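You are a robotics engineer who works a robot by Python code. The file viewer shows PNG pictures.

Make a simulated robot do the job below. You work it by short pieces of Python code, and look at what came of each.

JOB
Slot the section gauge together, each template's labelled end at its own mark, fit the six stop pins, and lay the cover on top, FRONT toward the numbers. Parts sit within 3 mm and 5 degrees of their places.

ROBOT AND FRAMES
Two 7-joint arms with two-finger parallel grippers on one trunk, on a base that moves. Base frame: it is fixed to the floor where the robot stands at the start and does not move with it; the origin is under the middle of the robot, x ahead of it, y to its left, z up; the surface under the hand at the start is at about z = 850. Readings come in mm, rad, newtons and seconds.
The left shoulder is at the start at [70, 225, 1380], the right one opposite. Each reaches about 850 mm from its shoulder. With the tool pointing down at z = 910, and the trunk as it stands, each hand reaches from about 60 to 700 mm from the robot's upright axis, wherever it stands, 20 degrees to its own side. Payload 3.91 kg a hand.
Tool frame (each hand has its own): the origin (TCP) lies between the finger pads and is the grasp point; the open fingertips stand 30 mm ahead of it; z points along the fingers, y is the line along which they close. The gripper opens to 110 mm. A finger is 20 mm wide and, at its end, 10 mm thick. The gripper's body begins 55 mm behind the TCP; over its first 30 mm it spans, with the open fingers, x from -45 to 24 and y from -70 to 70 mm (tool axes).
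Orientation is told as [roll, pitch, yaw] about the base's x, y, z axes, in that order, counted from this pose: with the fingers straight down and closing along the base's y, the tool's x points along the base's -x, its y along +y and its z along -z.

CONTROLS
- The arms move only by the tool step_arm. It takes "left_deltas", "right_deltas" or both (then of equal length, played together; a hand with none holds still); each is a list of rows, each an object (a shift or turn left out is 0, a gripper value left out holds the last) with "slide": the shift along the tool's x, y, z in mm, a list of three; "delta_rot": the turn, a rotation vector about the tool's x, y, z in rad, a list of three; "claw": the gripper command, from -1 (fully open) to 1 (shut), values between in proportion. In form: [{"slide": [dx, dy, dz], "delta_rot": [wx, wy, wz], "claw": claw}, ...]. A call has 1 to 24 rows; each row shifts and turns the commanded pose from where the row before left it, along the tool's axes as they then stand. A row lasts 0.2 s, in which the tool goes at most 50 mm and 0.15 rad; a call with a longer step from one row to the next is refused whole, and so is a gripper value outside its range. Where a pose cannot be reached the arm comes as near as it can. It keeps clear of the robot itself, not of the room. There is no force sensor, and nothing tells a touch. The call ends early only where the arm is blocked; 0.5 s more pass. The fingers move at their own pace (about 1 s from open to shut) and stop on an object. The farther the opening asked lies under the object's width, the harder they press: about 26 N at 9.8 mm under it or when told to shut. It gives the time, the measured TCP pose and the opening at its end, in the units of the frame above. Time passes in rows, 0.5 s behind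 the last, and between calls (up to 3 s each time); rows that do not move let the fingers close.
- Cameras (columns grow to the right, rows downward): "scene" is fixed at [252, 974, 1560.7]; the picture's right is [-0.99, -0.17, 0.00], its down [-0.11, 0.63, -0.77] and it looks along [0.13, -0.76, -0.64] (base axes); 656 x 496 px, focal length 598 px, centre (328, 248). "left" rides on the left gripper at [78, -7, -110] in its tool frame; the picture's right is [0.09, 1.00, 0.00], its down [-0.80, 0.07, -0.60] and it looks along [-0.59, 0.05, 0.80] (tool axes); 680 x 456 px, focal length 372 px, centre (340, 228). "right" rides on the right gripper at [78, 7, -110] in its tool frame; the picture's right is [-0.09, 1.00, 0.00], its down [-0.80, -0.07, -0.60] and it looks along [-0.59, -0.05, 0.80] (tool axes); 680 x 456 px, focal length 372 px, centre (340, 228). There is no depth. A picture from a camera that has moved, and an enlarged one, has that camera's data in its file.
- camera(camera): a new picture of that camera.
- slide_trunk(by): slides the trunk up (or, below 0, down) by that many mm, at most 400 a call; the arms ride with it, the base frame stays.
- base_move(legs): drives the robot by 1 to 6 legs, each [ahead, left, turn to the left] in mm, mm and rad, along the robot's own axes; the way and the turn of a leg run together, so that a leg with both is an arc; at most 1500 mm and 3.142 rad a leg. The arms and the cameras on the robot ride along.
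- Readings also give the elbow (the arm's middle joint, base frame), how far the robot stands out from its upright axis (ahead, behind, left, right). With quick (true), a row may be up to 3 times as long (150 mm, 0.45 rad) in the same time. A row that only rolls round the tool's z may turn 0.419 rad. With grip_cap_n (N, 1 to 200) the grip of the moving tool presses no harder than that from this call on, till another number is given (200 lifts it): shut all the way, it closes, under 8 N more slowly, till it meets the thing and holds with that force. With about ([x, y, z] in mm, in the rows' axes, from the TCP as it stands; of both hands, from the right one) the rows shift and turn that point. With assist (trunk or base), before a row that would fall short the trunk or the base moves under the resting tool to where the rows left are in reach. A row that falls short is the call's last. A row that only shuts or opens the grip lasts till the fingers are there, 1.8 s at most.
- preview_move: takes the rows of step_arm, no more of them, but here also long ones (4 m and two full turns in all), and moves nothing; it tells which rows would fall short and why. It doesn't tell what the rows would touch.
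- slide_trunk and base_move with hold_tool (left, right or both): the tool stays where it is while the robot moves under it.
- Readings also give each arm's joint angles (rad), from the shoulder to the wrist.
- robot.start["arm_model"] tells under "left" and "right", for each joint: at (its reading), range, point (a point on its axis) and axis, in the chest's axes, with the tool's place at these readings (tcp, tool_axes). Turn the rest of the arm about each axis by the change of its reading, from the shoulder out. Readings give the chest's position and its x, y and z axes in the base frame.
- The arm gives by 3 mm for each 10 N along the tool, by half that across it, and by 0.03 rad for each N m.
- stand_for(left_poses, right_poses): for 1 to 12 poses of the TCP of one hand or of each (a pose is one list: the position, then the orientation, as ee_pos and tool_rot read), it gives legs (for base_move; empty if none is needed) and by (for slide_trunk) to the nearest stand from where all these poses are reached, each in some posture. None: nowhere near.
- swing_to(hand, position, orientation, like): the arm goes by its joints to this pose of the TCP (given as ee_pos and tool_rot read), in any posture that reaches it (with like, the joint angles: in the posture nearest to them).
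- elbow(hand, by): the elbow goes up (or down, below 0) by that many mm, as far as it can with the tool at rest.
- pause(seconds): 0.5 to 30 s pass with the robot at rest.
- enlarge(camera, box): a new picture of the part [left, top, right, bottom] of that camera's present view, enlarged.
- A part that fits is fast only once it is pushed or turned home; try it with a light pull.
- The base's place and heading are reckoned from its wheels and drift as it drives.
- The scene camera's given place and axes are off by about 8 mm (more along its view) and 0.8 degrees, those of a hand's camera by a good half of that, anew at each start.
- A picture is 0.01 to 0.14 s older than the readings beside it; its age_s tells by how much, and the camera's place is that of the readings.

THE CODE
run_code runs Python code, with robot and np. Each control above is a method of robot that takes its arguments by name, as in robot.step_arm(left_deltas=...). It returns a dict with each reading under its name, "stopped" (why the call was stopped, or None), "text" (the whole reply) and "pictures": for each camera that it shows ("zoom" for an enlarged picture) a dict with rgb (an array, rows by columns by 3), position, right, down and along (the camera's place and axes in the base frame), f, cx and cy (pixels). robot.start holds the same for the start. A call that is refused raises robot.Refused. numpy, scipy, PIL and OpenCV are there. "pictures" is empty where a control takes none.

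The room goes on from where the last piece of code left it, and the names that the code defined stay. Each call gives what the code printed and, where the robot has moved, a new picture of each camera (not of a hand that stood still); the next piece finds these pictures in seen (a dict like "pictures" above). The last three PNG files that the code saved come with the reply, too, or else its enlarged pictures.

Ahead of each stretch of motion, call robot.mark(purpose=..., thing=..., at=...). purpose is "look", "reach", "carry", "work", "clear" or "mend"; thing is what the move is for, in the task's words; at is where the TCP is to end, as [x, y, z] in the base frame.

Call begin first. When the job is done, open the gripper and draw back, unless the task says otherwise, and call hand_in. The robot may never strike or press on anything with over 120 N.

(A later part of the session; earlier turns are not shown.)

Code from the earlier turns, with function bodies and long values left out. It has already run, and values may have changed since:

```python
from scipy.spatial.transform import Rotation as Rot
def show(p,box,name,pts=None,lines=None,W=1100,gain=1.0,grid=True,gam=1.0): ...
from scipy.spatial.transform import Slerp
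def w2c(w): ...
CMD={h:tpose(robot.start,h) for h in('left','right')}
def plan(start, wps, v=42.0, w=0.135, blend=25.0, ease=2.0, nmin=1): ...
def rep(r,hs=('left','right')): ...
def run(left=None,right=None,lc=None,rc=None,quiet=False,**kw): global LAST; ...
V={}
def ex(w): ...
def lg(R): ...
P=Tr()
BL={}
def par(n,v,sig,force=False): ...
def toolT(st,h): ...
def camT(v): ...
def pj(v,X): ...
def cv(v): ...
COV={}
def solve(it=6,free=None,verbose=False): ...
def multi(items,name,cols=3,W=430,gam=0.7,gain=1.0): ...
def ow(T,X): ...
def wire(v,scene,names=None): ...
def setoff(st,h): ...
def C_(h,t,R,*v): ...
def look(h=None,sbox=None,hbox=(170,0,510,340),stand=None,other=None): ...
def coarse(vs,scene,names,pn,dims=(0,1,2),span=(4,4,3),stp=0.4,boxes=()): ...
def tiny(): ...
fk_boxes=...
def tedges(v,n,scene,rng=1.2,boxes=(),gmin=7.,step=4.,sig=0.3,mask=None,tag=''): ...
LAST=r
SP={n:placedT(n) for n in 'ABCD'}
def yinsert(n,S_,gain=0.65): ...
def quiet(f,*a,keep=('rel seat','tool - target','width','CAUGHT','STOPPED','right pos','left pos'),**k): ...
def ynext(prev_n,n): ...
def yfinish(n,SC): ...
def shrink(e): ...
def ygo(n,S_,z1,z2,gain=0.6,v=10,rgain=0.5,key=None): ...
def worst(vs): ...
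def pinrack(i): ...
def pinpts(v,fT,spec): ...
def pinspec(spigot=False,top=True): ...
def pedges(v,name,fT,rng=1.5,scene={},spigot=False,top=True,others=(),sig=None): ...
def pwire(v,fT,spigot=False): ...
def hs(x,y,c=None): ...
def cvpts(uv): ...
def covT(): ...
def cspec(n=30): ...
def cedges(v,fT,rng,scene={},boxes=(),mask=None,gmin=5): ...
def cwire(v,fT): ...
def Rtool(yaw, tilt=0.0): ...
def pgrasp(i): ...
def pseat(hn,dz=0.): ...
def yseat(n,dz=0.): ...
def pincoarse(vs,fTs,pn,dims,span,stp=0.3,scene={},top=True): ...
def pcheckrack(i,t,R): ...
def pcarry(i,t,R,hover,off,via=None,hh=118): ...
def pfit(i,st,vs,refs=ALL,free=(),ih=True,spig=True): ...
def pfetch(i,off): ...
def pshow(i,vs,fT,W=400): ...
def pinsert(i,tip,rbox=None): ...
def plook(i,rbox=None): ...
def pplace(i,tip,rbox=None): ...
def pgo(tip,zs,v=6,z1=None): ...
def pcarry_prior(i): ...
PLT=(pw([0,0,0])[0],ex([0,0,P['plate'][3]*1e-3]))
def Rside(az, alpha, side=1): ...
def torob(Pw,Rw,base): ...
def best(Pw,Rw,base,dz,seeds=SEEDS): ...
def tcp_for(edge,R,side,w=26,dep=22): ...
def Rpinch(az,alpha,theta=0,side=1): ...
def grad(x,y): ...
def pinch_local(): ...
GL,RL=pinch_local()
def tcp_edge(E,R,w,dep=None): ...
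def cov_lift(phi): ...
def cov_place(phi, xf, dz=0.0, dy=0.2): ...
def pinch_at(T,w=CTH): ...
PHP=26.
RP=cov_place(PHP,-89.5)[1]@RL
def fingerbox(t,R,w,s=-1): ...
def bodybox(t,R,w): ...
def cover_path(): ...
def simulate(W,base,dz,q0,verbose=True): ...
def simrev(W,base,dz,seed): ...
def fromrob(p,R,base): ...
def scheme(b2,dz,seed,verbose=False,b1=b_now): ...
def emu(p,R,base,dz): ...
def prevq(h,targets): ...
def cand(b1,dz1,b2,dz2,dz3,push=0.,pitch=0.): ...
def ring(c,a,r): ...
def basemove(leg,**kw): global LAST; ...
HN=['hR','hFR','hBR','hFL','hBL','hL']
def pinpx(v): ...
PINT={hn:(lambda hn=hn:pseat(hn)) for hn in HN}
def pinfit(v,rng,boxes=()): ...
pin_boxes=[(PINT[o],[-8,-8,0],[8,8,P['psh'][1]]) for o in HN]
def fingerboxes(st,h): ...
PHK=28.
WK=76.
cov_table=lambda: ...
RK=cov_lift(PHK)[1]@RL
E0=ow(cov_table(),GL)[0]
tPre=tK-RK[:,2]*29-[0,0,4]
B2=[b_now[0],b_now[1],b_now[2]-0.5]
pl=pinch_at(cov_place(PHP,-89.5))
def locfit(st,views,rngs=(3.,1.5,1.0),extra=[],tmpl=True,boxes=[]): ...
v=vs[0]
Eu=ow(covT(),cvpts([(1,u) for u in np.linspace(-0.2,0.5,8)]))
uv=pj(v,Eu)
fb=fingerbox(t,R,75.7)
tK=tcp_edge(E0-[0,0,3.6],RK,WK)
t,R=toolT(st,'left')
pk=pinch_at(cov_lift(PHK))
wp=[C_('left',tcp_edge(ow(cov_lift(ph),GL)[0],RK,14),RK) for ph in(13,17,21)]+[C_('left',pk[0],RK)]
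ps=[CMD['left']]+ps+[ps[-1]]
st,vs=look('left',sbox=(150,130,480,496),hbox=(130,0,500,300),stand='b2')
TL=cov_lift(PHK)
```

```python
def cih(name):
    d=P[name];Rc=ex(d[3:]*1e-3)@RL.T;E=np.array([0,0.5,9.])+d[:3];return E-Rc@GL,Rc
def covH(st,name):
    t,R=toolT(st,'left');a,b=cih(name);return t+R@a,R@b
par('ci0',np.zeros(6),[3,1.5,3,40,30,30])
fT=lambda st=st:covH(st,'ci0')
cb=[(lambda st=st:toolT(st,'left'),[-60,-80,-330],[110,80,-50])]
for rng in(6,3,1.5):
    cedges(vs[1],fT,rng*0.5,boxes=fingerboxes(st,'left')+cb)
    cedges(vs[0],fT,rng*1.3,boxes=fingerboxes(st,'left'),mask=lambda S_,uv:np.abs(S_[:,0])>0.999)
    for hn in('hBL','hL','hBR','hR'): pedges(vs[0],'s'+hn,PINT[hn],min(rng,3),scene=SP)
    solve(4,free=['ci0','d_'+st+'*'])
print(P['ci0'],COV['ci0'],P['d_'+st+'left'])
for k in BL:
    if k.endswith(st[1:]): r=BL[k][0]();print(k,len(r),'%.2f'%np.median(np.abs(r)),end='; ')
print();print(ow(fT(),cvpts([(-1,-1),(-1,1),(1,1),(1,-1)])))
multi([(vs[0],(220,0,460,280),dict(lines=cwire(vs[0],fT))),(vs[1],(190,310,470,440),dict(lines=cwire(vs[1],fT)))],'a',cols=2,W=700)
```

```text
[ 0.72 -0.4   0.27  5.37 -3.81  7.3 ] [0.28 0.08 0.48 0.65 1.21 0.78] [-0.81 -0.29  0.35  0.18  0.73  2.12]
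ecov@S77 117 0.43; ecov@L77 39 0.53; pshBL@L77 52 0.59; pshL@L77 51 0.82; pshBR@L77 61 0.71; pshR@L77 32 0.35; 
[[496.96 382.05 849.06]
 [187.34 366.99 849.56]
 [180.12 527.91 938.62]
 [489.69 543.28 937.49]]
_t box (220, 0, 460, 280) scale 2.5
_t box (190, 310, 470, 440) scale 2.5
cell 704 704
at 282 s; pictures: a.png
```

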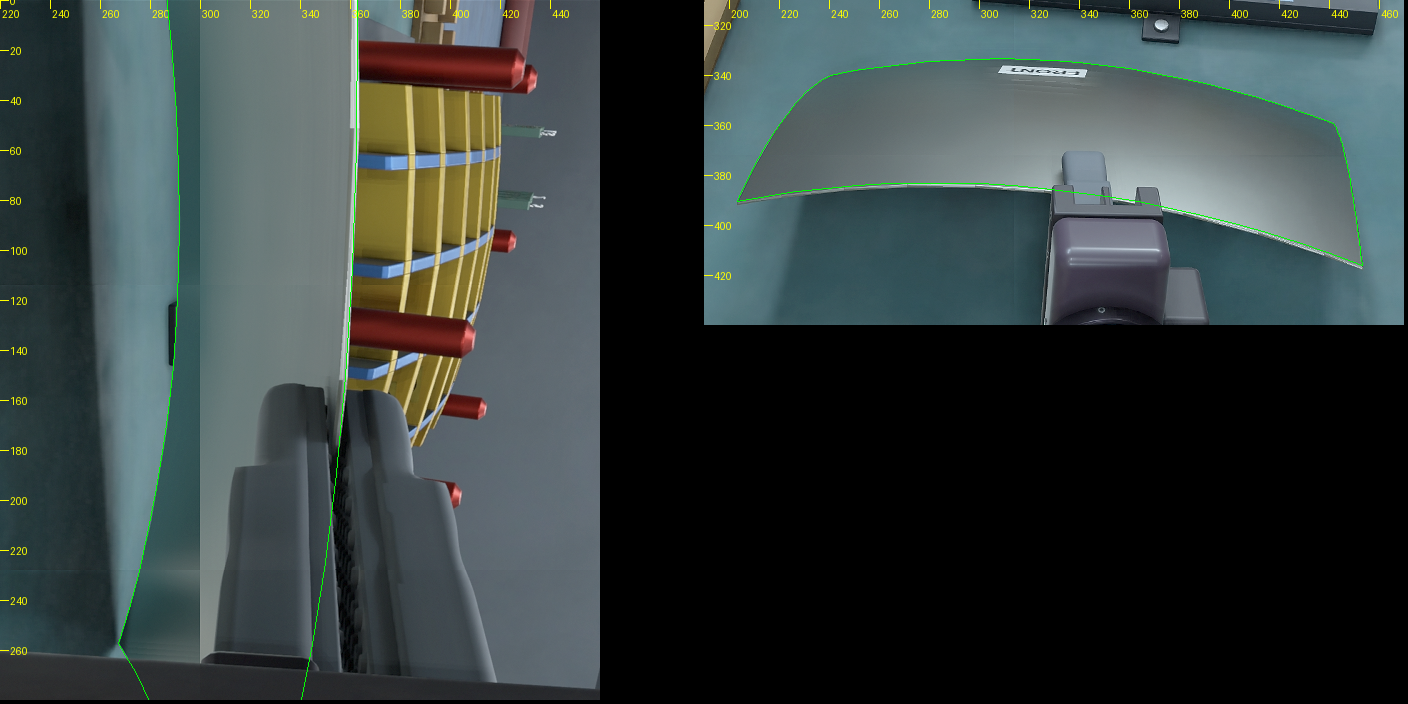

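```python
setoff(st,'left');up=pk[0]+[0,0,140]
robot.mark(purpose='carry',thing='cover',at=[float(x) for x in pl[0]])
r=run(left=plan(CMD['left'],[(CMD['left'][0]+[0,0,20],CMD['left'][1])],v=8))
def covfit(st,vs,name,prev=None,rngs=(6,3,1.5),pins=(),extra=[],scene={},boxes=[]):
    par(name,P[prev] if prev else np.zeros(6),[1,0.5,1,60,30,30]);fT=lambda:covH(st,name)
    cb=[(lambda:toolT(st,'left'),[-60,-80,-330],[110,80,-50])]
    for rng in rngs:
        for v in vs:
            if v[0]=='L': cedges(v,fT,rng*1.3,boxes=fingerboxes(st,'left'),mask=lambda S_,uv:np.abs(S_[:,0])>0.999)
            else: cedges(v,fT,rng*(0.5 if v[0]=='S' else 1),scene=scene,boxes=fingerboxes(st,'left')+fingerboxes(st,'right')+cb+list(boxes))
        for v,hn in pins: pedges(v,'s'+hn,PINT[hn],min(rng,3),scene=SP)
        solve(4,free=[name,'d_'+st+'*']+extra)
    print(name,P[name],COV[name],'d',P['d_'+st+'left'])
    for k in BL:
        if k.split('@')[-1] in vs: r=BL[k][0]();print(k,len(r),'%.2f'%np.median(np.abs(r)),end='; ')
    print();print(ow(fT(),cvpts([(-1,-1),(-1,1),(1,1),(1,-1)])));return fT
st,vs=look('left',sbox=(150,130,480,496),hbox=(130,0,500,300),stand='b2')
fT=lambda st=st:covH(st,'ci0')
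multi([(vs[0],(220,0,460,280),dict(lines=cwire(vs[0],fT))),(vs[1],(180,290,480,440),dict(lines=cwire(vs[1],fT)))],'a',cols=2,W=700)
```

```text
off left [-4.43  3.38 -0.75] [ 6.4  9.8 -3.4]
left pos [311.7 533.  981.2] err [-6.55  3.11 -0.8 ] roterr(mrad) [ 1.5  7.  -1.2] w 1.6 q [1.379, 1.899, -1.981, 2.068, -0.414, 1.002, -1.049]
t 283.3 stopped None base [0.5, 244.8, 0.002] chest [4.3, 247.8, 1237.5]
_t box (220, 0, 460, 280) scale 2.5
_t box (180, 290, 480, 440) scale 2.3333
cell 704 704
at 283 s; pictures: scene, left, a.png
```

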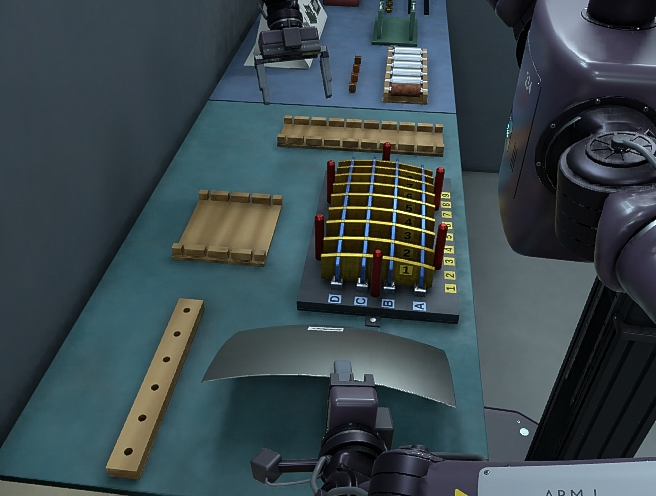

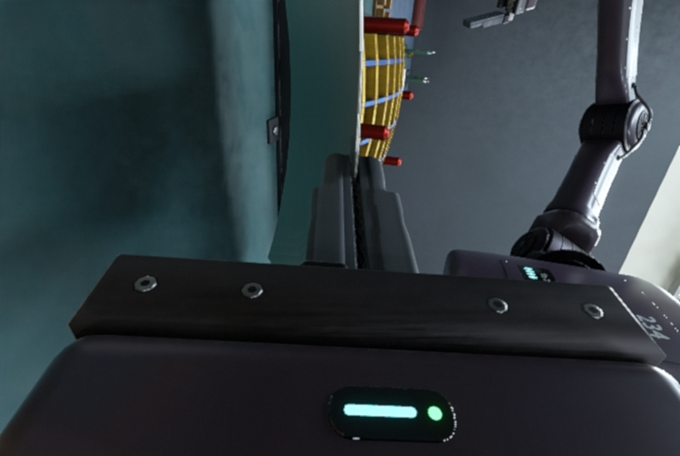

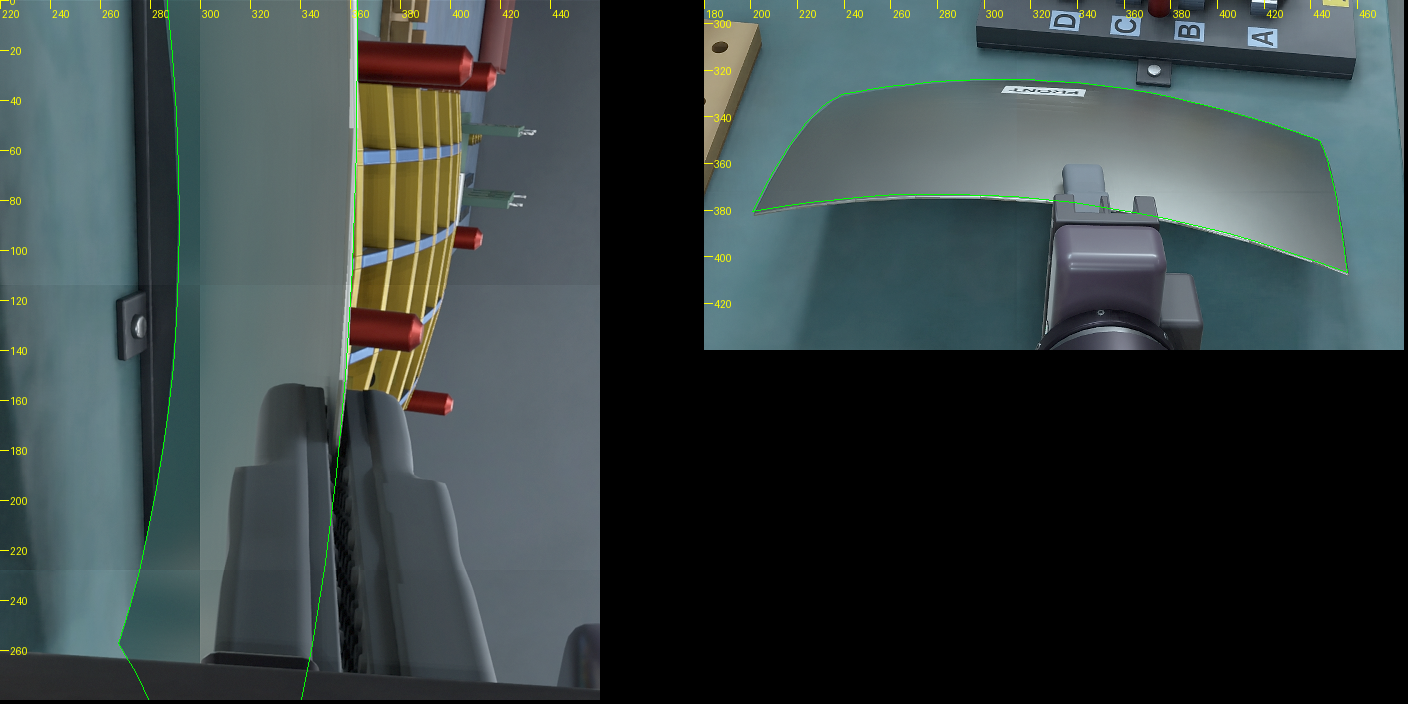

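```python
print(LAST['text'][:2500])
show(V[vs[1]],(0,0,656,496),'a',gam=0.7)
c=np.array([0.5,244.8,0]);Q=ex([0,0,-0.5])
for k in LAST:
    if 'elbow' in k: print(k,LAST[k],c+Q@(np.array(LAST[k])-c))
print(c+Q@(CMD['right'][0]-c))
```

```text
t: 283.3
left_ee_pos: [311.7, 533.0, 981.2]
left_tool_rot: [1.307, 0.078, -2.934]
left_width: 1.6
left_joint angles: [1.379, 1.899, -1.981, 2.068, -0.414, 1.002, -1.049]
left_elbow: [-9.0, 765.7, 1245.9]
right_ee_pos: [503.1, -85.4, 1058.9]
right_tool_rot: [-0.002, -0.728, 2.005]
right_width: 110.3
right_joint angles: [2.075, 0.707, -2.541, 1.087, -1.478, 1.332, -0.375]
right_elbow: [283.6, -165.4, 1335.9]
left joints allow a turn about the tool's z of: [2.094, -4.363]
trunk travel left (down, up): [-733.0, 207.0]
robot x, y, heading: [0.5, 244.8, 0.002]
stands out: [612.0, 265.0, 577.0, 506.0]
chest position: [4.3, 247.8, 1237.5]
chest axes: [[1.0, 0.0042, -0.0035], [-0.0042, 1.0, -0.0006], [0.0035, 0.0006, 1.0]]
a box (0, 0, 656, 496) scale 1.6768
left_elbow [-9.0, 765.7, 1245.9] [ 241.9   706.49 1245.9 ]
right_elbow [283.6, -165.4, 1335.9] [  52.28 -250.91 1335.9 ]
[ 282.4  -290.02 1057.7 ]
at 283 s; pictures: a.png
```

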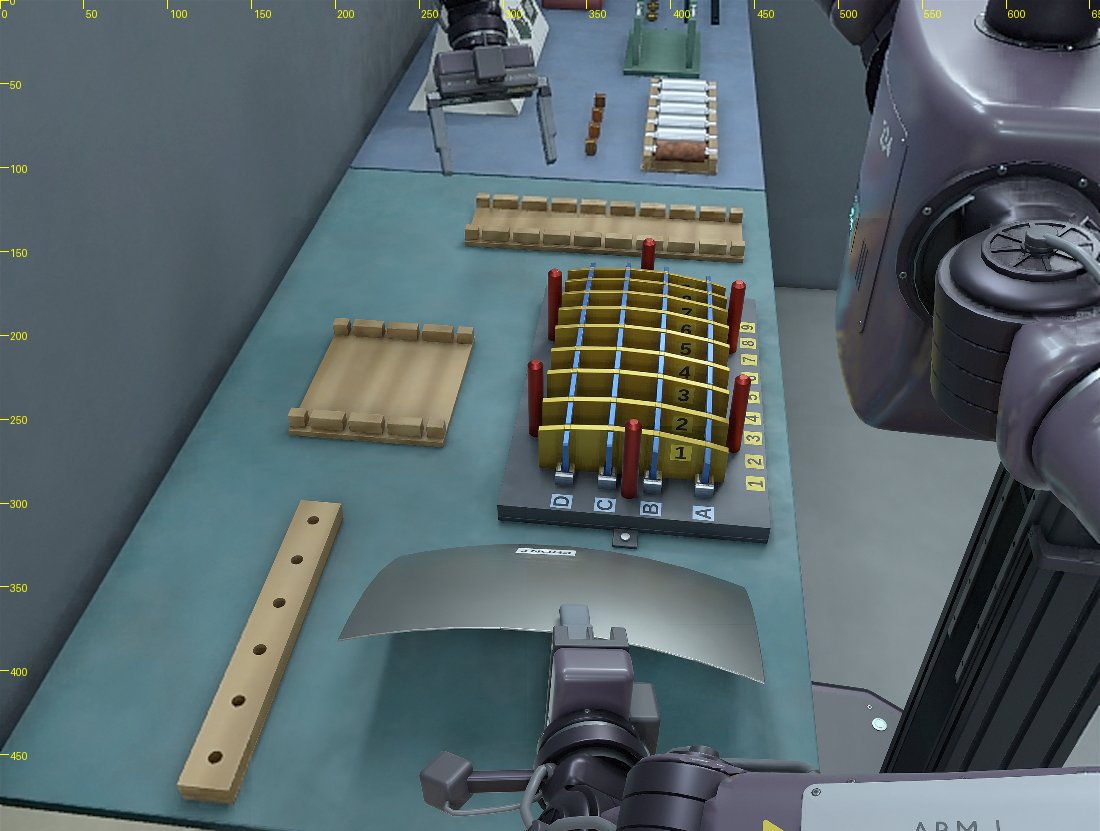

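```python
fT=covfit(st,vs,'ci1','ci0',pins=[(vs[0],h) for h in('hBL','hL','hBR','hR','hFR')]);setoff(st,'left')
def tool_for(T,name):
    a,b=cih(name);R=T[1]@b.T;return T[0]-R@a,R
TOPH=80
Tp=cov_place(PHP,-89.5,dz=1.2);tp,Rp=tool_for(Tp,'ci1');print(tp,pl[0],lg(Rp@RP.T)*1e3)
te,Re=emu(tp+[0,0,TOPH],Rp,B2,0);t0,R0=toolT(st,'left')
up=np.array([t0[0]+8,t0[1],1095.]);Rm=Slerp([0,1],Rot.from_matrix([R0,Re]))(0.5).as_matrix()
Wc=[(up,R0),((up+te)/2+[30,0,8],Rm),(te,Re)]
ps=plan((t0,R0),Wc,v=32,w=0.10,blend=45)
G=cvpts([(a,b) for a in np.linspace(-1,1,9) for b in np.linspace(-1,1,15)]);a_,b_=cih('ci1')
pins=np.array([pseat(h)[0] for h in HN])
for t,R in ps:
    X=ow((t+R@a_,R@b_),G);d=np.hypot(*(X[:,None,:2]-pins[None,:,:2]).transpose(2,0,1));dd=np.hypot(np.maximum(d-8,0),np.maximum(X[:,None,2]-962.5,0)).min()
    i=X[:,0].argmin();print(t.round(),'min z %.0f'%X[:,2].min(),'pin dist %.0f'%dd,'nearest to robot',X[i].round())
ps_=cv(vs[1])
for uv in[(500,200),(500,235),(512,252),(507,120)]:
    print(uv,[ (lambda d:(ps_['position']+d*(y-ps_['position'][1])/d[1]).round())(ps_['along']+ps_['right']*(uv[0]-328)/598+ps_['down']*(uv[1]-248)/598) for y in(245,330)])
print(prevq('left',[C_('left',*x) for x in Wc])['text'][:400]);tiny()
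```

```text
ci1 [ 0.23 -0.39  0.42  9.01 -2.73  4.5 ] [0.26 0.08 0.43 0.63 1.19 0.76] d [ 0.83 -0.06 -0.46 -2.72 -1.52  0.25]
ecov@L78 38 0.71; ecov@S78 117 0.49; pshBL@L78 42 0.66; pshL@L78 32 0.76; pshBR@L78 62 0.60; pshR@L78 34 0.45; pshFR@L78 37 0.36; 
[[496.85 381.84 869.43]
 [187.26 366.22 869.64]
 [179.64 527.53 957.95]
 [489.18 543.46 957.1 ]]
off left [-4.49  3.61 -1.27] [-1.2  5.5 -3.7]
[ 387.03  128.29 1027.66] [ 386.49  128.   1027.05] [1.81 9.92 2.67]
[314. 534. 989.] min z 878 pin dist 88 nearest to robot [180. 528. 966.]
[ 316.  534. 1009.] min z 897 pin dist 88 nearest to robot [182. 528. 986.]
[ 318.  534. 1040.] min z 928 pin dist 88 nearest to robot [ 184.  528. 1017.]
[ 321.  532. 1066.] min z 955 pin dist 87 nearest to robot [ 187.  526. 1043.]
[ 327.  525. 1084.] min z 973 pin dist 85 nearest to robot [ 192.  522. 1061.]
[ 336.  511. 1096.] min z 984 pin dist 80 nearest to robot [191. 360. 984.]
[ 349.  492. 1101.] min z 989 pin dist 71 nearest to robot [190. 356. 989.]
[ 361.  474. 1103.] min z 991 pin dist 63 nearest to robot [190. 353. 991.]
[ 371.  456. 1106.] min z 993 pin dist 58 nearest to robot [190. 353. 993.]
[ 380.  439. 1107.] min z 994 pin dist 56 nearest to robot [190. 353. 994.]
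[ 386.  420. 1108.] min z 994 pin dist 48 nearest to robot [189. 354. 994.]
[ 390.  401. 1109.] min z 994 pin dist 46 nearest to robot [188. 354. 994.]
[ 392.  381. 1109.] min z 993 pin dist 55 nearest to robot [187. 354. 993.]
[ 393.  363. 1108.] min z 992 pin dist 63 nearest to robot [187. 355. 992.]
[ 394.  344. 1108.] min z 991 pin dist 69 nearest to robot [189. 357. 991.]
[ 395.  333. 1108.] min z 990 pin dist 72 nearest to robot [191. 358. 990.]
[ 396.  328. 1108.] min z 990 pin dist 73 nearest to robot [192. 358. 990.]
(500, 200) [array([ 136.,  245., 1065.]), array([ 150.,  330., 1123.])]
(500, 235) [array([ 125.,  245., 1002.]), array([ 140.,  330., 1068.])]
(512, 252) [array([101., 245., 973.]), array([ 120.,  330., 1042.])]
(507, 120) [array([ 150.,  245., 1189.]), array([ 162.,  330., 1232.])]
every row is in reach
at 283 s; pictures: scene, a.png
```

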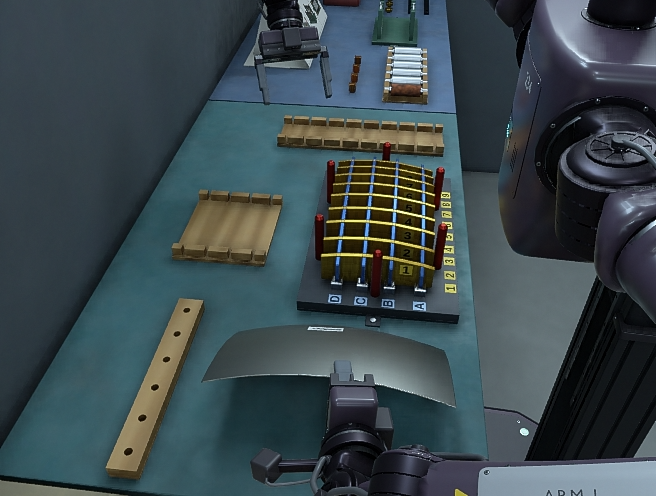

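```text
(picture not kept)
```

```python
robot.mark(purpose='carry',thing='cover',at=[float(x) for x in tp])
r=run(left=plan(CMD['left'],[C_('left',*x) for x in Wc],v=32,w=0.10,blend=45))
if r['stopped'] is None and 1.0<r['left_width']<2.5:
    r=basemove([0,0,-0.5]);print(r['text'][:300])
```

```text
left pos [ 393.7  329.1 1110. ] err [-6.36  4.85  1.07] roterr(mrad) [-1405.5 -1186.9 -2402.9] w 1.6 q [1.803, 0.717, -1.936, 1.613, -1.03, 1.47, -1.377]
t 287.7 stopped None base [0.5, 244.8, 0.002] chest [5.1, 245.7, 1239.6]
left pos [ 383.6  125.3 1108. ] err [-3.76 -2.66 -0.93] roterr(mrad) [-1804.7  -367.6 -2406. ] w 1.6 q [1.805, 0.716, -1.939, 1.611, -1.028, 1.471, -1.379]
right pos [ 279.6 -288.3 1057.7] err [-1.33 -3.16  0.  ] roterr(mrad) [ 1950.4  1677.8 -1591.4] w 110.3 q [2.073, 0.721, -2.522, 1.096, -1.478, 1.312, -0.368]
t 289.4 stopped None base [-1.5, 249.4, -0.497] chest [3.8, 243.0, 1241.0]
t: 289.4
left_ee_pos: [383.6, 125.3, 1108.0]
left_tool_rot: [1.311, 0.126, 1.761]
left_width: 1.6
left_joint angles: [1.805, 0.716, -1.939, 1.611, -1.028, 1.471, -1.379]
left_elbow: [460.8, 460.6, 1291.4]
right_ee_pos: [279.6, -288.3, 1057.7]
right_tool_rot: [-0.004, -0.73, 1.501]
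right_width: 110.3
at 289 s; pictures: scene, right, left
```

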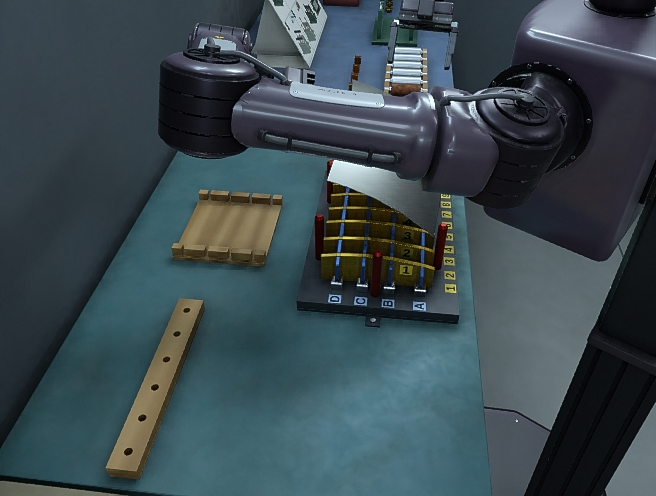

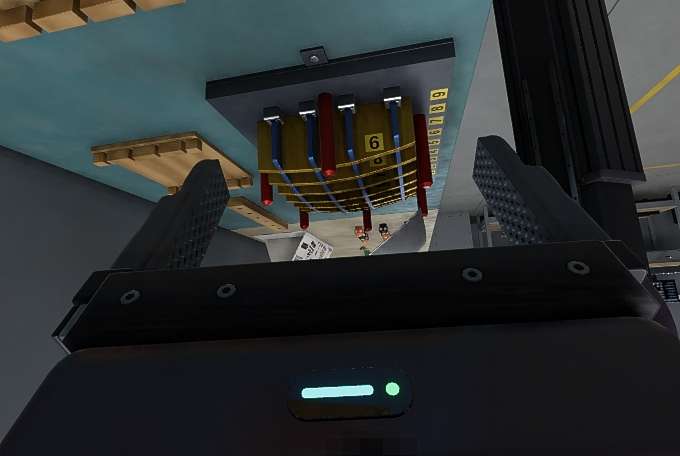

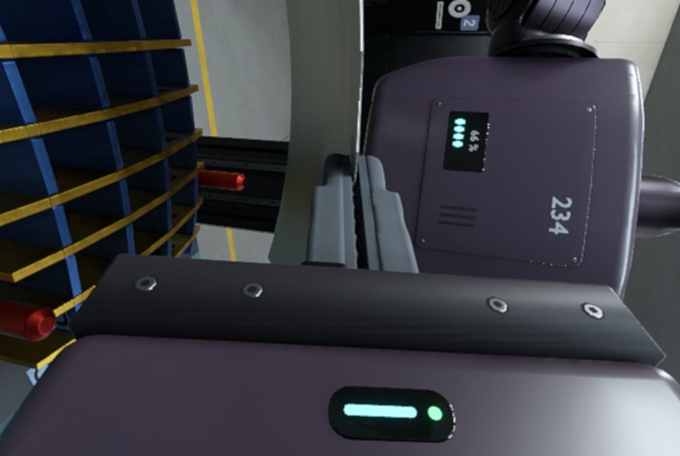

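```python
import types
mine={'t0','R0','Rm','Rp','Re','te','tp','Tp','G','ps','pins','ps_','a_','b_','c','Q','d','X','W','Wc','up','top','fin','v','t','R','r','i','dd','uv','Eu','fb','bb','wr','wp','free','cb','TL','pk','pl','HN','PINT'}
def names(co):
    s=set()
    import dis
    for ins in dis.get_instructions(co):
        if ins.opname=='LOAD_GLOBAL': s.add(ins.argval)
    for k in co.co_consts:
        if isinstance(k,types.CodeType): s|=names(k)
    return s
for n,f in list(globals().items()):
    if isinstance(f,types.FunctionType) and f.__globals__ is globals():
        u=names(f.__code__)&mine
        if u: print(n,u)
```

```text
rpy2R {'R0'}
R2rpy {'R0'}
Rdown {'R0'}
pinpx {'HN'}
pinfit {'PINT', 'HN'}
covfit {'PINT'}
at 289 s; pictures: none, as the robot has not moved
```

```python
R0=np.diag([-1.,1,-1]); rep(LAST)
par('base_b3',np.zeros(3),[6,6,15]);STAND='b3'
st,vs=look('left',sbox=(280,130,480,340),hbox=(0,0,420,400),stand='b3',other=('right',(190,20,480,270)))
print(st,vs)
P['base_b3'][:]=0
fT=lambda st=st:covH(st,'ci1')
show(V[vs[0]],(0,0,420,400),'a',gam=0.6,lines=cwire(vs[0],fT)+wire(vs[0],SP))
multi([(vs[1],(230,60,470,270),dict(lines=cwire(vs[1],fT)+wire(vs[1],SP))),(vs[2],(290,140,470,320),dict(lines=cwire(vs[2],fT)))],'b',cols=2,W=700,gam=0.6)
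```

```text
left pos [ 383.6  125.3 1108. ] err [-3.76 -2.66 -0.93] roterr(mrad) [-1.9  6.4 -3.5] w 1.6 q [1.805, 0.716, -1.939, 1.611, -1.028, 1.471, -1.379]
right pos [ 279.6 -288.3 1057.7] err [-1.33 -3.16  0.  ] roterr(mrad) [-3.2 -2.8 -3.7] w 110.3 q [2.073, 0.721, -2.522, 1.096, -1.478, 1.312, -0.368]
t 289.4 stopped None base [-1.5, 249.4, -0.497] chest [3.8, 243.0, 1241.0]
s79 ['L79', 'R79', 'S79']
a box (0, 0, 420, 400) scale 2.3375
_t box (230, 60, 470, 270) scale 2.8333
_t box (290, 140, 470, 320) scale 3.8889
cell 704 704
at 289 s; pictures: a.png, b.png
```

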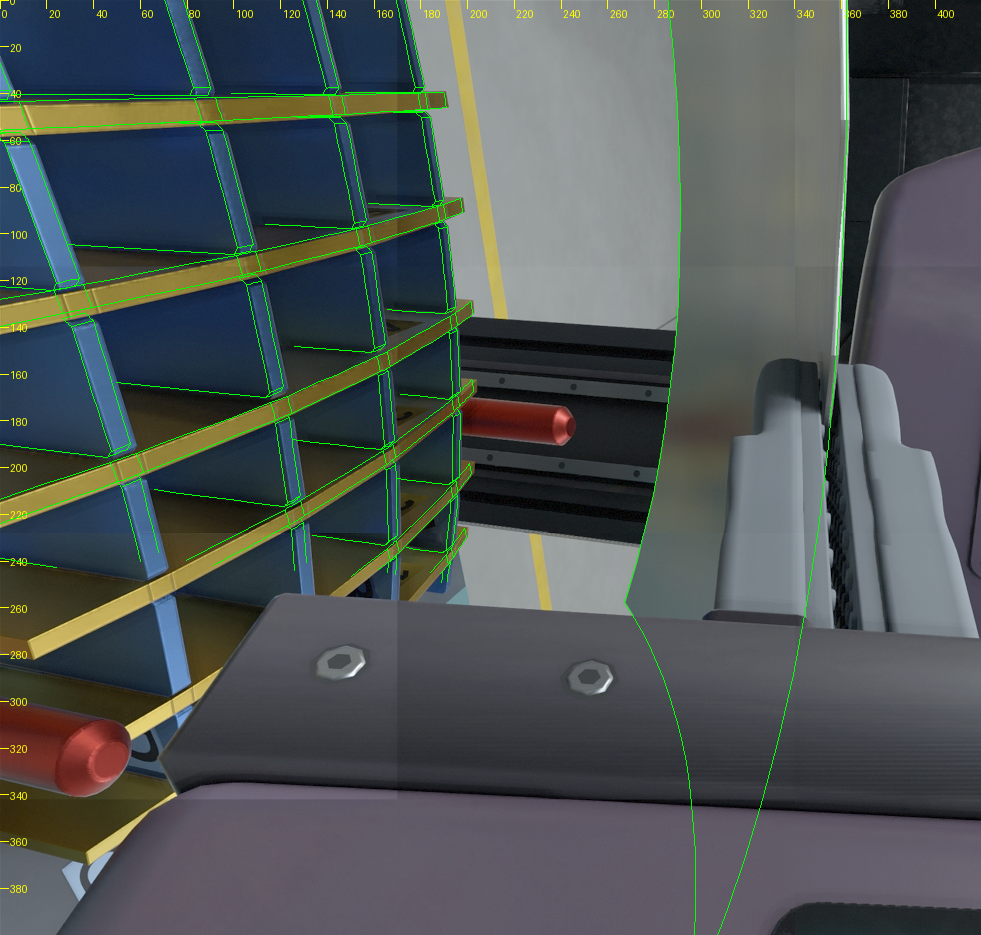

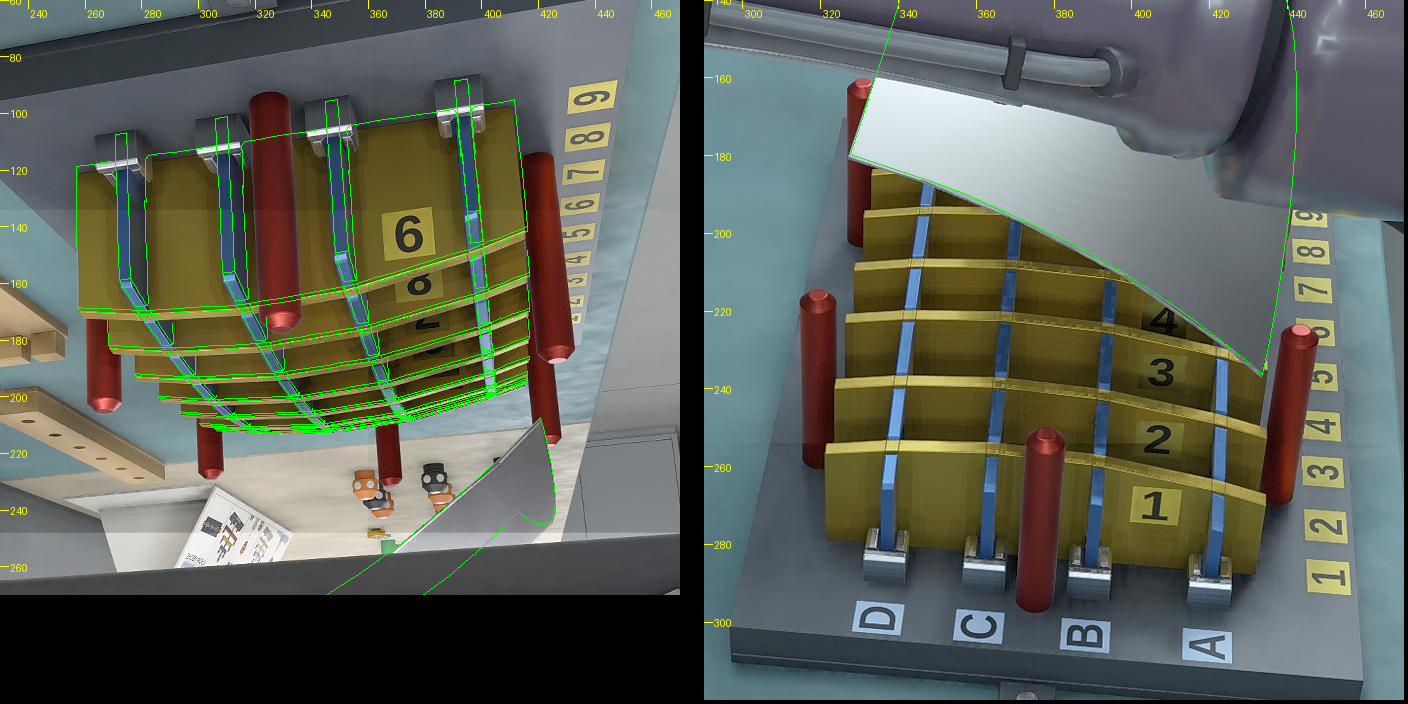

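```python
def locfit2(st,vs,rngs=(3.5,2.,1.0),extra=[],cover=None):
    for rng in rngs:
        for v in vs:
            h=V[v]['cam']
            if h=='scene': continue
            for hn in HN:
                if cover is None or True: pedges(v,'s'+hn,PINT[hn],rng,scene=SP,others=[PINT[o] for o in HN if o!=hn])
            for n in SP: tedges(v,n,SP,rng if h=='left' else min(rng,1.5),fk_boxes+pin_boxes+fingerboxes(st,'left')+fingerboxes(st,'right')*(h=='right'),sig=0.5,mask=None if cover is None else (lambda X,uv:~covocc(v,X,cover)))
        solve(4,free=['d_'+st+'*']+extra)
def covocc(v,X,fT):
    c,_=camT(v);t,R=fT();o=(c-t)@R;x=(X-t)@R;s=np.linspace(0,0.995,120)[None,:,None];L=o+(x[:,None]-o)*s
    g=L[...,2]-hs(L[...,0],L[...,1]);ins=(np.abs(L[...,0])<94)&(np.abs(L[...,1])<157)
    return ((g[:,1:]*g[:,:-1]<0)&(ins[:,1:]|ins[:,:-1])).any(1)
locfit2(st,vs,extra=['base_b3'],cover=fT)
print(P['base_b3'],P['d_'+st+'left'],COV['d_'+st+'left'],P['d_'+st+'right'])
armbox=[(lambda:(np.array([0,0,0.]),np.eye(3)),[100,380,1180],[520,560,1400])]
par('ci2',P['ci1'],[1,0.5,1,60,30,30]);fT=lambda st=st:covH(st,'ci2')
for rng in(3,1.5):
    cedges(vs[0],fT,rng*1.3,boxes=fingerboxes(st,'left'),mask=lambda S_,uv:np.abs(S_[:,0])>0.999)
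    cedges(vs[1],fT,rng,boxes=fingerboxes(st,'right'),mask=lambda S_,uv:(uv[:,1]<243)&((S_[:,1]<-0.999)|(S_[:,1]<-0.3)))
    cedges(vs[2],fT,rng*0.5,mask=lambda S_,uv:(uv[:,1]>163+np.maximum(uv[:,0]-335,0)*0.33))
    solve(4,free=['ci2','d_'+st+'*','base_b3'])
print(P['ci2'],COV['ci2'])
for k in BL:
    if k.split('@')[-1] in vs: r=BL[k][0]();print(k,len(r),'%.2f'%np.median(np.abs(r)),end='; ')
def covloc(T): return (ow(T,cvpts([(-1,-1),(-1,1),(1,1),(1,-1),(-1,-85/154.8),(-1,85/154.8),(0,-1),(0,1),(1,-85/154.8),(1,85/154.8)]))-PLT[0])@PLT[1]
print();print(covloc(fT()));print(covloc(Tp))
setoff(st,'left')
```

```text
[ 0.14 -2.   -6.3 ] [ 1.15  2.34  0.32  0.04 -1.31 -3.03] [0.69 0.66 0.1  0.45 0.47 0.84] [-0.61 -1.9  -0.68  2.58 -2.75  1.38]
[-1.44 -0.15  1.42 11.51 -1.41  6.78] [0.22 0.07 0.14 0.69 0.88 0.71]
eA@L79 105 0.83; eB@L79 90 0.47; eC@L79 97 0.51; eD@L79 39 0.19; e1@L79 25 0.96; e2@L79 51 0.79; e3@L79 77 0.78; e4@L79 85 1.49; e6@L79 88 0.65; e5@L79 94 0.53; eA@R79 96 0.11; eB@R79 113 0.30; eC@R79 129 0.32; eD@R79 125 0.25; e9@R79 116 0.71; e2@R79 85 0.71; e8@R79 103 1.01; e3@R79 70 0.80; e7@R79 95 0.55; e4@R79 92 0.54; e6@R79 106 0.50; e5@R79 101 0.66; pshFL@L79 48 0.63; pshR@R79 80 0.63; pshFR@R79 70 0.35; pshBR@R79 36 0.40; pshFL@R79 34 0.10; pshBL@R79 36 0.25; pshL@R79 42 0.25; ecov@L79 40 0.31; ecov@R79 24 0.36; ecov@S79 46 0.45; 
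[[ -89.94 -155.57  133.38]
 [ -81.26  153.94  118.56]
 [  79.39  153.27  208.4 ]
 [  71.02 -156.24  222.59]
 [ -95.3   -85.66  144.96]
 [ -90.54   84.29  136.82]
 [ -14.4  -155.82  188.06]
 [  -5.88  153.69  173.55]
 [  65.58  -86.33  234.31]
 [  70.18   83.62  226.51]]
[[ -85.52 -154.62   52.53]
 [ -79.09  155.02   39.35]
 [  81.78  155.02  128.78]
 [  75.66 -154.62  141.33]
 [ -91.36  -84.81   64.5 ]
 [ -87.83   85.21   57.26]
 [  -9.85 -154.62  107.02]
 [  -3.57  155.02   94.15]
 [  69.76  -84.81  153.43]
 [  73.12   85.21  146.55]]
off left [-2.35 -2.88 -0.73] [ -1.5   5.4 -12.8]
at 289 s; pictures: none, as the robot has not moved
```

```python
tp,Rp=tool_for(Tp,'ci2');ex_=PLT[1][:,0]
robot.mark(purpose='carry',thing='cover',at=[float(x) for x in tp])
Wd=[C_('left',tp+3.0*ex_+[0,0,48],Rp,18),C_('left',tp+2.5*ex_+[0,0,10],Rp,12)]
r=run(left=plan(CMD['left'],Wd,blend=12))
st,vs=look('left',sbox=(280,130,480,340),hbox=(0,0,420,400),stand='b3',other=('right',(190,20,480,270)))
P['d_'+st+'right'][:]=P['d_s79right'];P['d_'+st+'left'][:]=P['d_s79left']
fT=lambda st=st:covH(st,'ci2')
show(V[vs[0]],(0,0,420,400),'a',gam=0.6,lines=cwire(vs[0],fT)+wire(vs[0],SP))
multi([(vs[1],(230,60,470,270),dict(lines=cwire(vs[1],fT))),(vs[2],(290,140,470,320),dict(lines=cwire(vs[2],fT)))],'b',cols=2,W=700,gam=0.6)
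```

```text
left pos [ 392.3  129.9 1038.4] err [-0.9   0.05 -0.2 ] roterr(mrad) [-5.9  7.7 -2.1] w 1.6 q [1.716, 0.654, -2.059, 1.529, -0.935, 1.44, -1.457]
t 291.3 stopped None base [-1.5, 249.4, -0.497] chest [3.2, 243.8, 1239.4]
a box (0, 0, 420, 400) scale 2.3375
_t box (230, 60, 470, 270) scale 2.8333
_t box (290, 140, 470, 320) scale 3.8889
cell 704 704
at 291 s; pictures: scene, left, a.png, b.png
```

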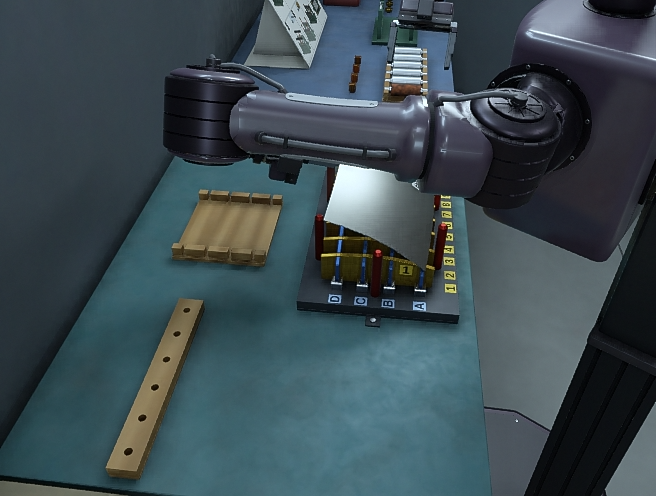

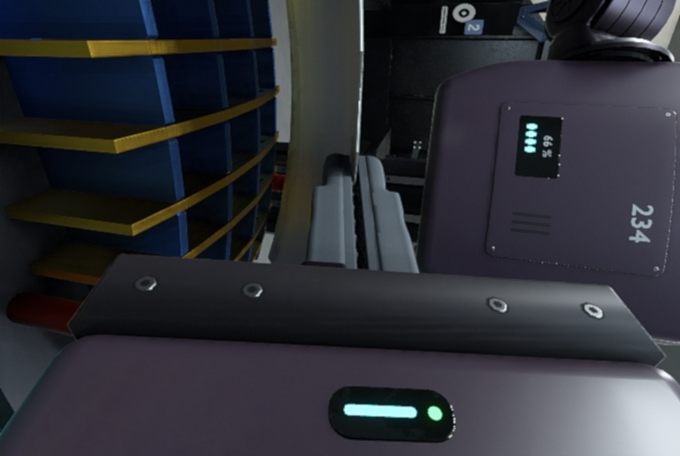

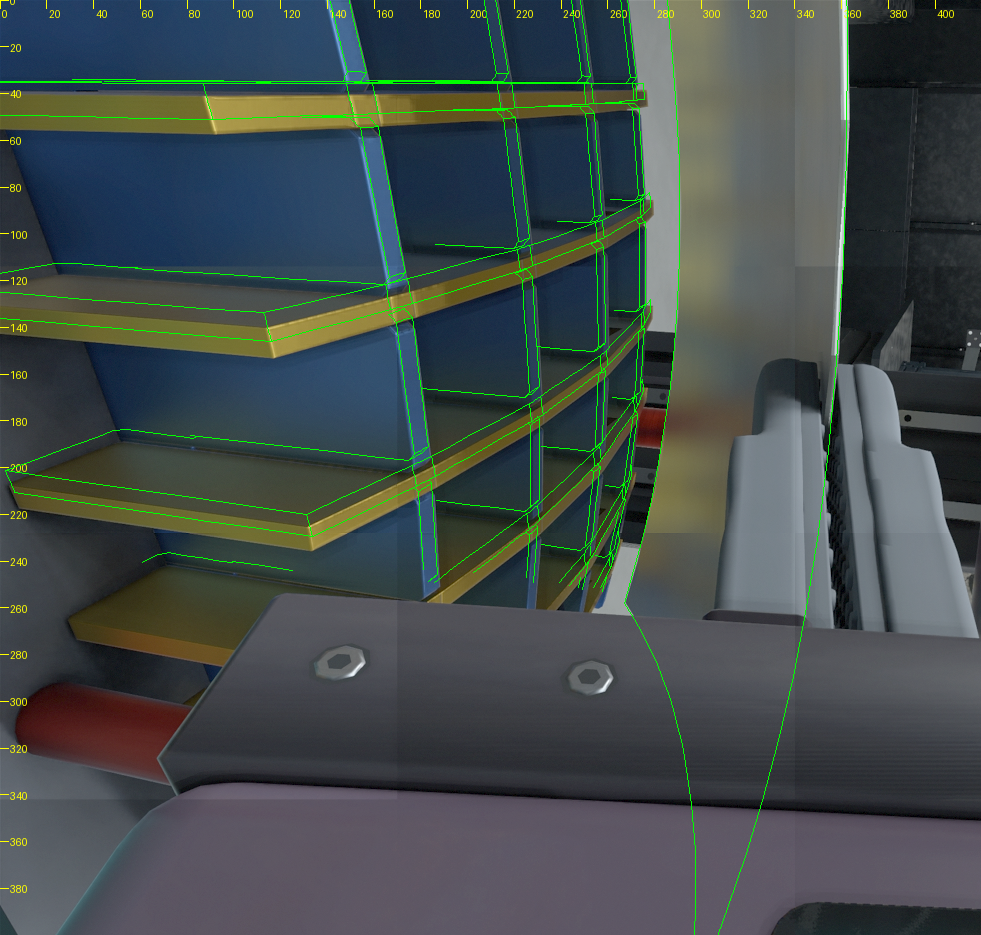

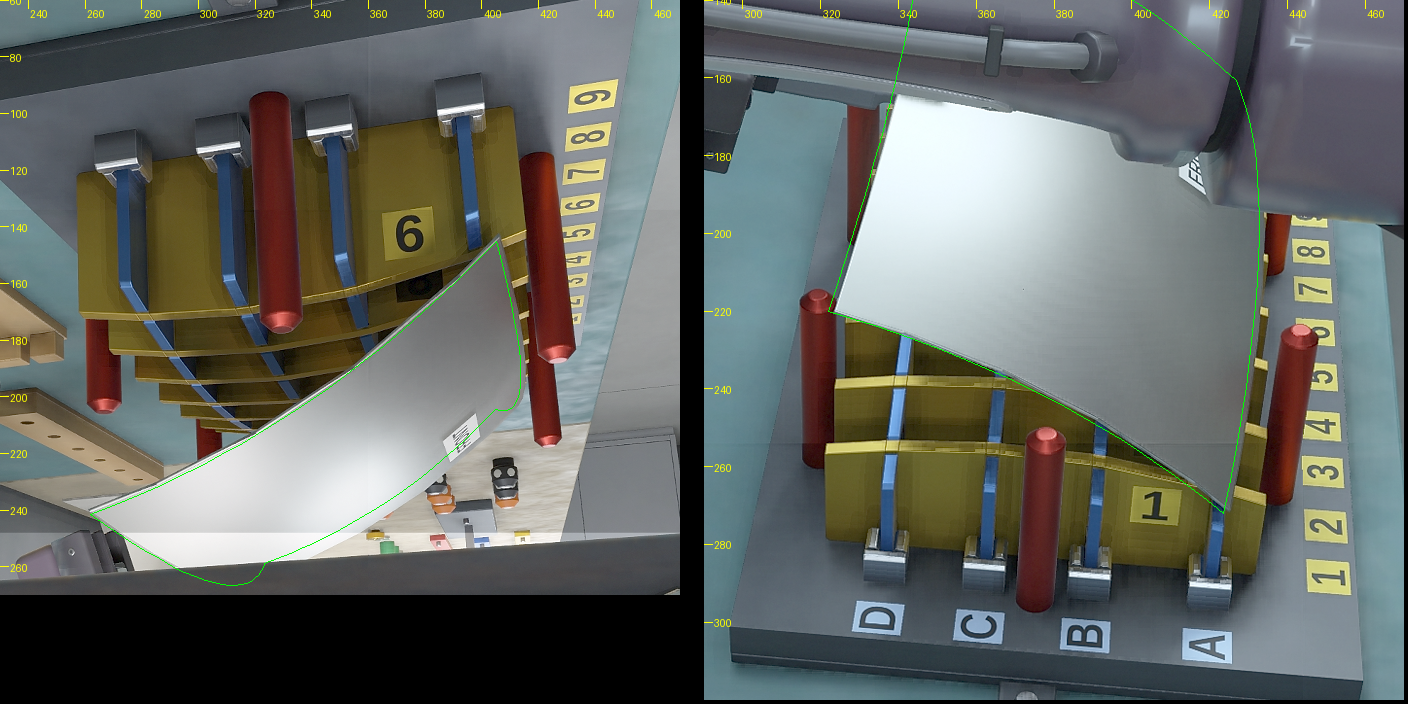

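```python
coarse([vs[0]],SP,['6','5','4','D','C'],'d_'+st+'left',span=(4,4,3),stp=0.4,boxes=fingerboxes(st,'left'))
locfit2(st,vs,rngs=(2.5,1.5,1.0),cover=fT)
print(P['d_'+st+'left'],COV['d_'+st+'left'],P['d_'+st+'right'])
par('ci3',P['ci2'],[1,0.5,1,60,30,30]);fT=lambda st=st:covH(st,'ci3')
smask=lambda S_,uv:(uv[:,1]>168+np.maximum(uv[:,0]-335,0)*0.33)
for rng in(3,1.5,1.0):
    cedges(vs[0],fT,rng*1.3,boxes=fingerboxes(st,'left'),mask=lambda S_,uv:np.abs(S_[:,0])>0.999)
    cedges(vs[1],fT,rng,boxes=fingerboxes(st,'right'),mask=lambda S_,uv:(uv[:,1]<250)&((S_[:,1]<-0.999)|(S_[:,1]<-0.0)))
    cedges(vs[2],fT,rng*0.6,mask=smask)
    solve(4,free=['ci3','d_'+st+'*'])
print(P['ci3'],COV['ci3'],P['d_'+st+'left'])
for k in BL:
    if k.split('@')[-1] in vs: r=BL[k][0]();print(k,len(r),'%.2f'%np.median(np.abs(r)),end='; ')
print();print(covloc(fT())-covloc(Tp));setoff(st,'left')
print('tool local',(toolT(st,'left')[0]-PLT[0])@PLT[1])
show(V[vs[0]],(0,0,420,400),'a',gam=0.6,lines=cwire(vs[0],fT)+wire(vs[0],SP))
multi([(vs[1],(230,100,450,270),dict(lines=cwire(vs[1],fT))),(vs[2],(300,150,460,300),dict(lines=cwire(vs[2],fT)))],'b',cols=2,W=700,gam=0.6)
```

```text
coarse d_s80left [-1.6 -2.  -1.4] score 0.63 mean 0.33
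[-1.02  0.49 -1.6  -0.35 -1.15 -2.22] [0.07 0.05 0.05 0.4  0.37 0.27] [-1.36 -0.38 -1.26  1.35 -0.85 -0.94]
[-0.55 -0.25  1.09 10.65 -1.62  5.48] [0.18 0.07 0.11 0.65 0.77 0.65] [-1.04  0.48 -1.67 -0.07 -0.76 -2.2 ]
eA@L80 71 1.03; eB@L80 81 0.49; eC@L80 71 0.53; eD@L80 98 0.96; e1@L80 8 0.92; e2@L80 41 0.92; e3@L80 73 0.54; e4@L80 112 1.20; e6@L80 112 0.69; e5@L80 134 0.48; eA@R80 44 0.30; eB@R80 59 0.30; eC@R80 79 0.29; eD@R80 110 0.10; e9@R80 138 0.96; e8@R80 75 0.99; e3@R80 8 0.76; e7@R80 55 0.63; e4@R80 16 0.69; e6@R80 30 0.37; e5@R80 22 0.47; pshFL@L80 7 1.36; pshR@R80 82 0.49; pshFR@R80 72 0.28; pshBR@R80 40 0.29; pshFL@R80 43 0.22; pshBL@R80 11 0.23; pshL@R80 6 1.17; ecov@L80 40 0.24; ecov@R80 55 0.41; ecov@S80 68 0.68; 
[[ 3.79 -0.76  9.97]
 [ 3.07 -0.79  8.99]
 [ 3.33 -0.16  8.52]
 [ 4.05 -0.13  9.5 ]
 [ 3.67 -0.74  9.77]
 [ 3.28 -0.75  9.23]
 [ 3.95 -0.42  9.75]
 [ 3.23 -0.45  8.77]
 [ 3.93 -0.1   9.3 ]
 [ 3.53 -0.12  8.76]]
off left [-1.64 -2.08 -1.87] [ -5.9   7.  -10.6]
tool local [ 82.55  21.17 166.41]
a box (0, 0, 420, 400) scale 2.3375
_t box (230, 100, 450, 270) scale 3.1818
_t box (300, 150, 460, 300) scale 3.9667
cell 704 599
at 291 s; pictures: a.png, b.png
```

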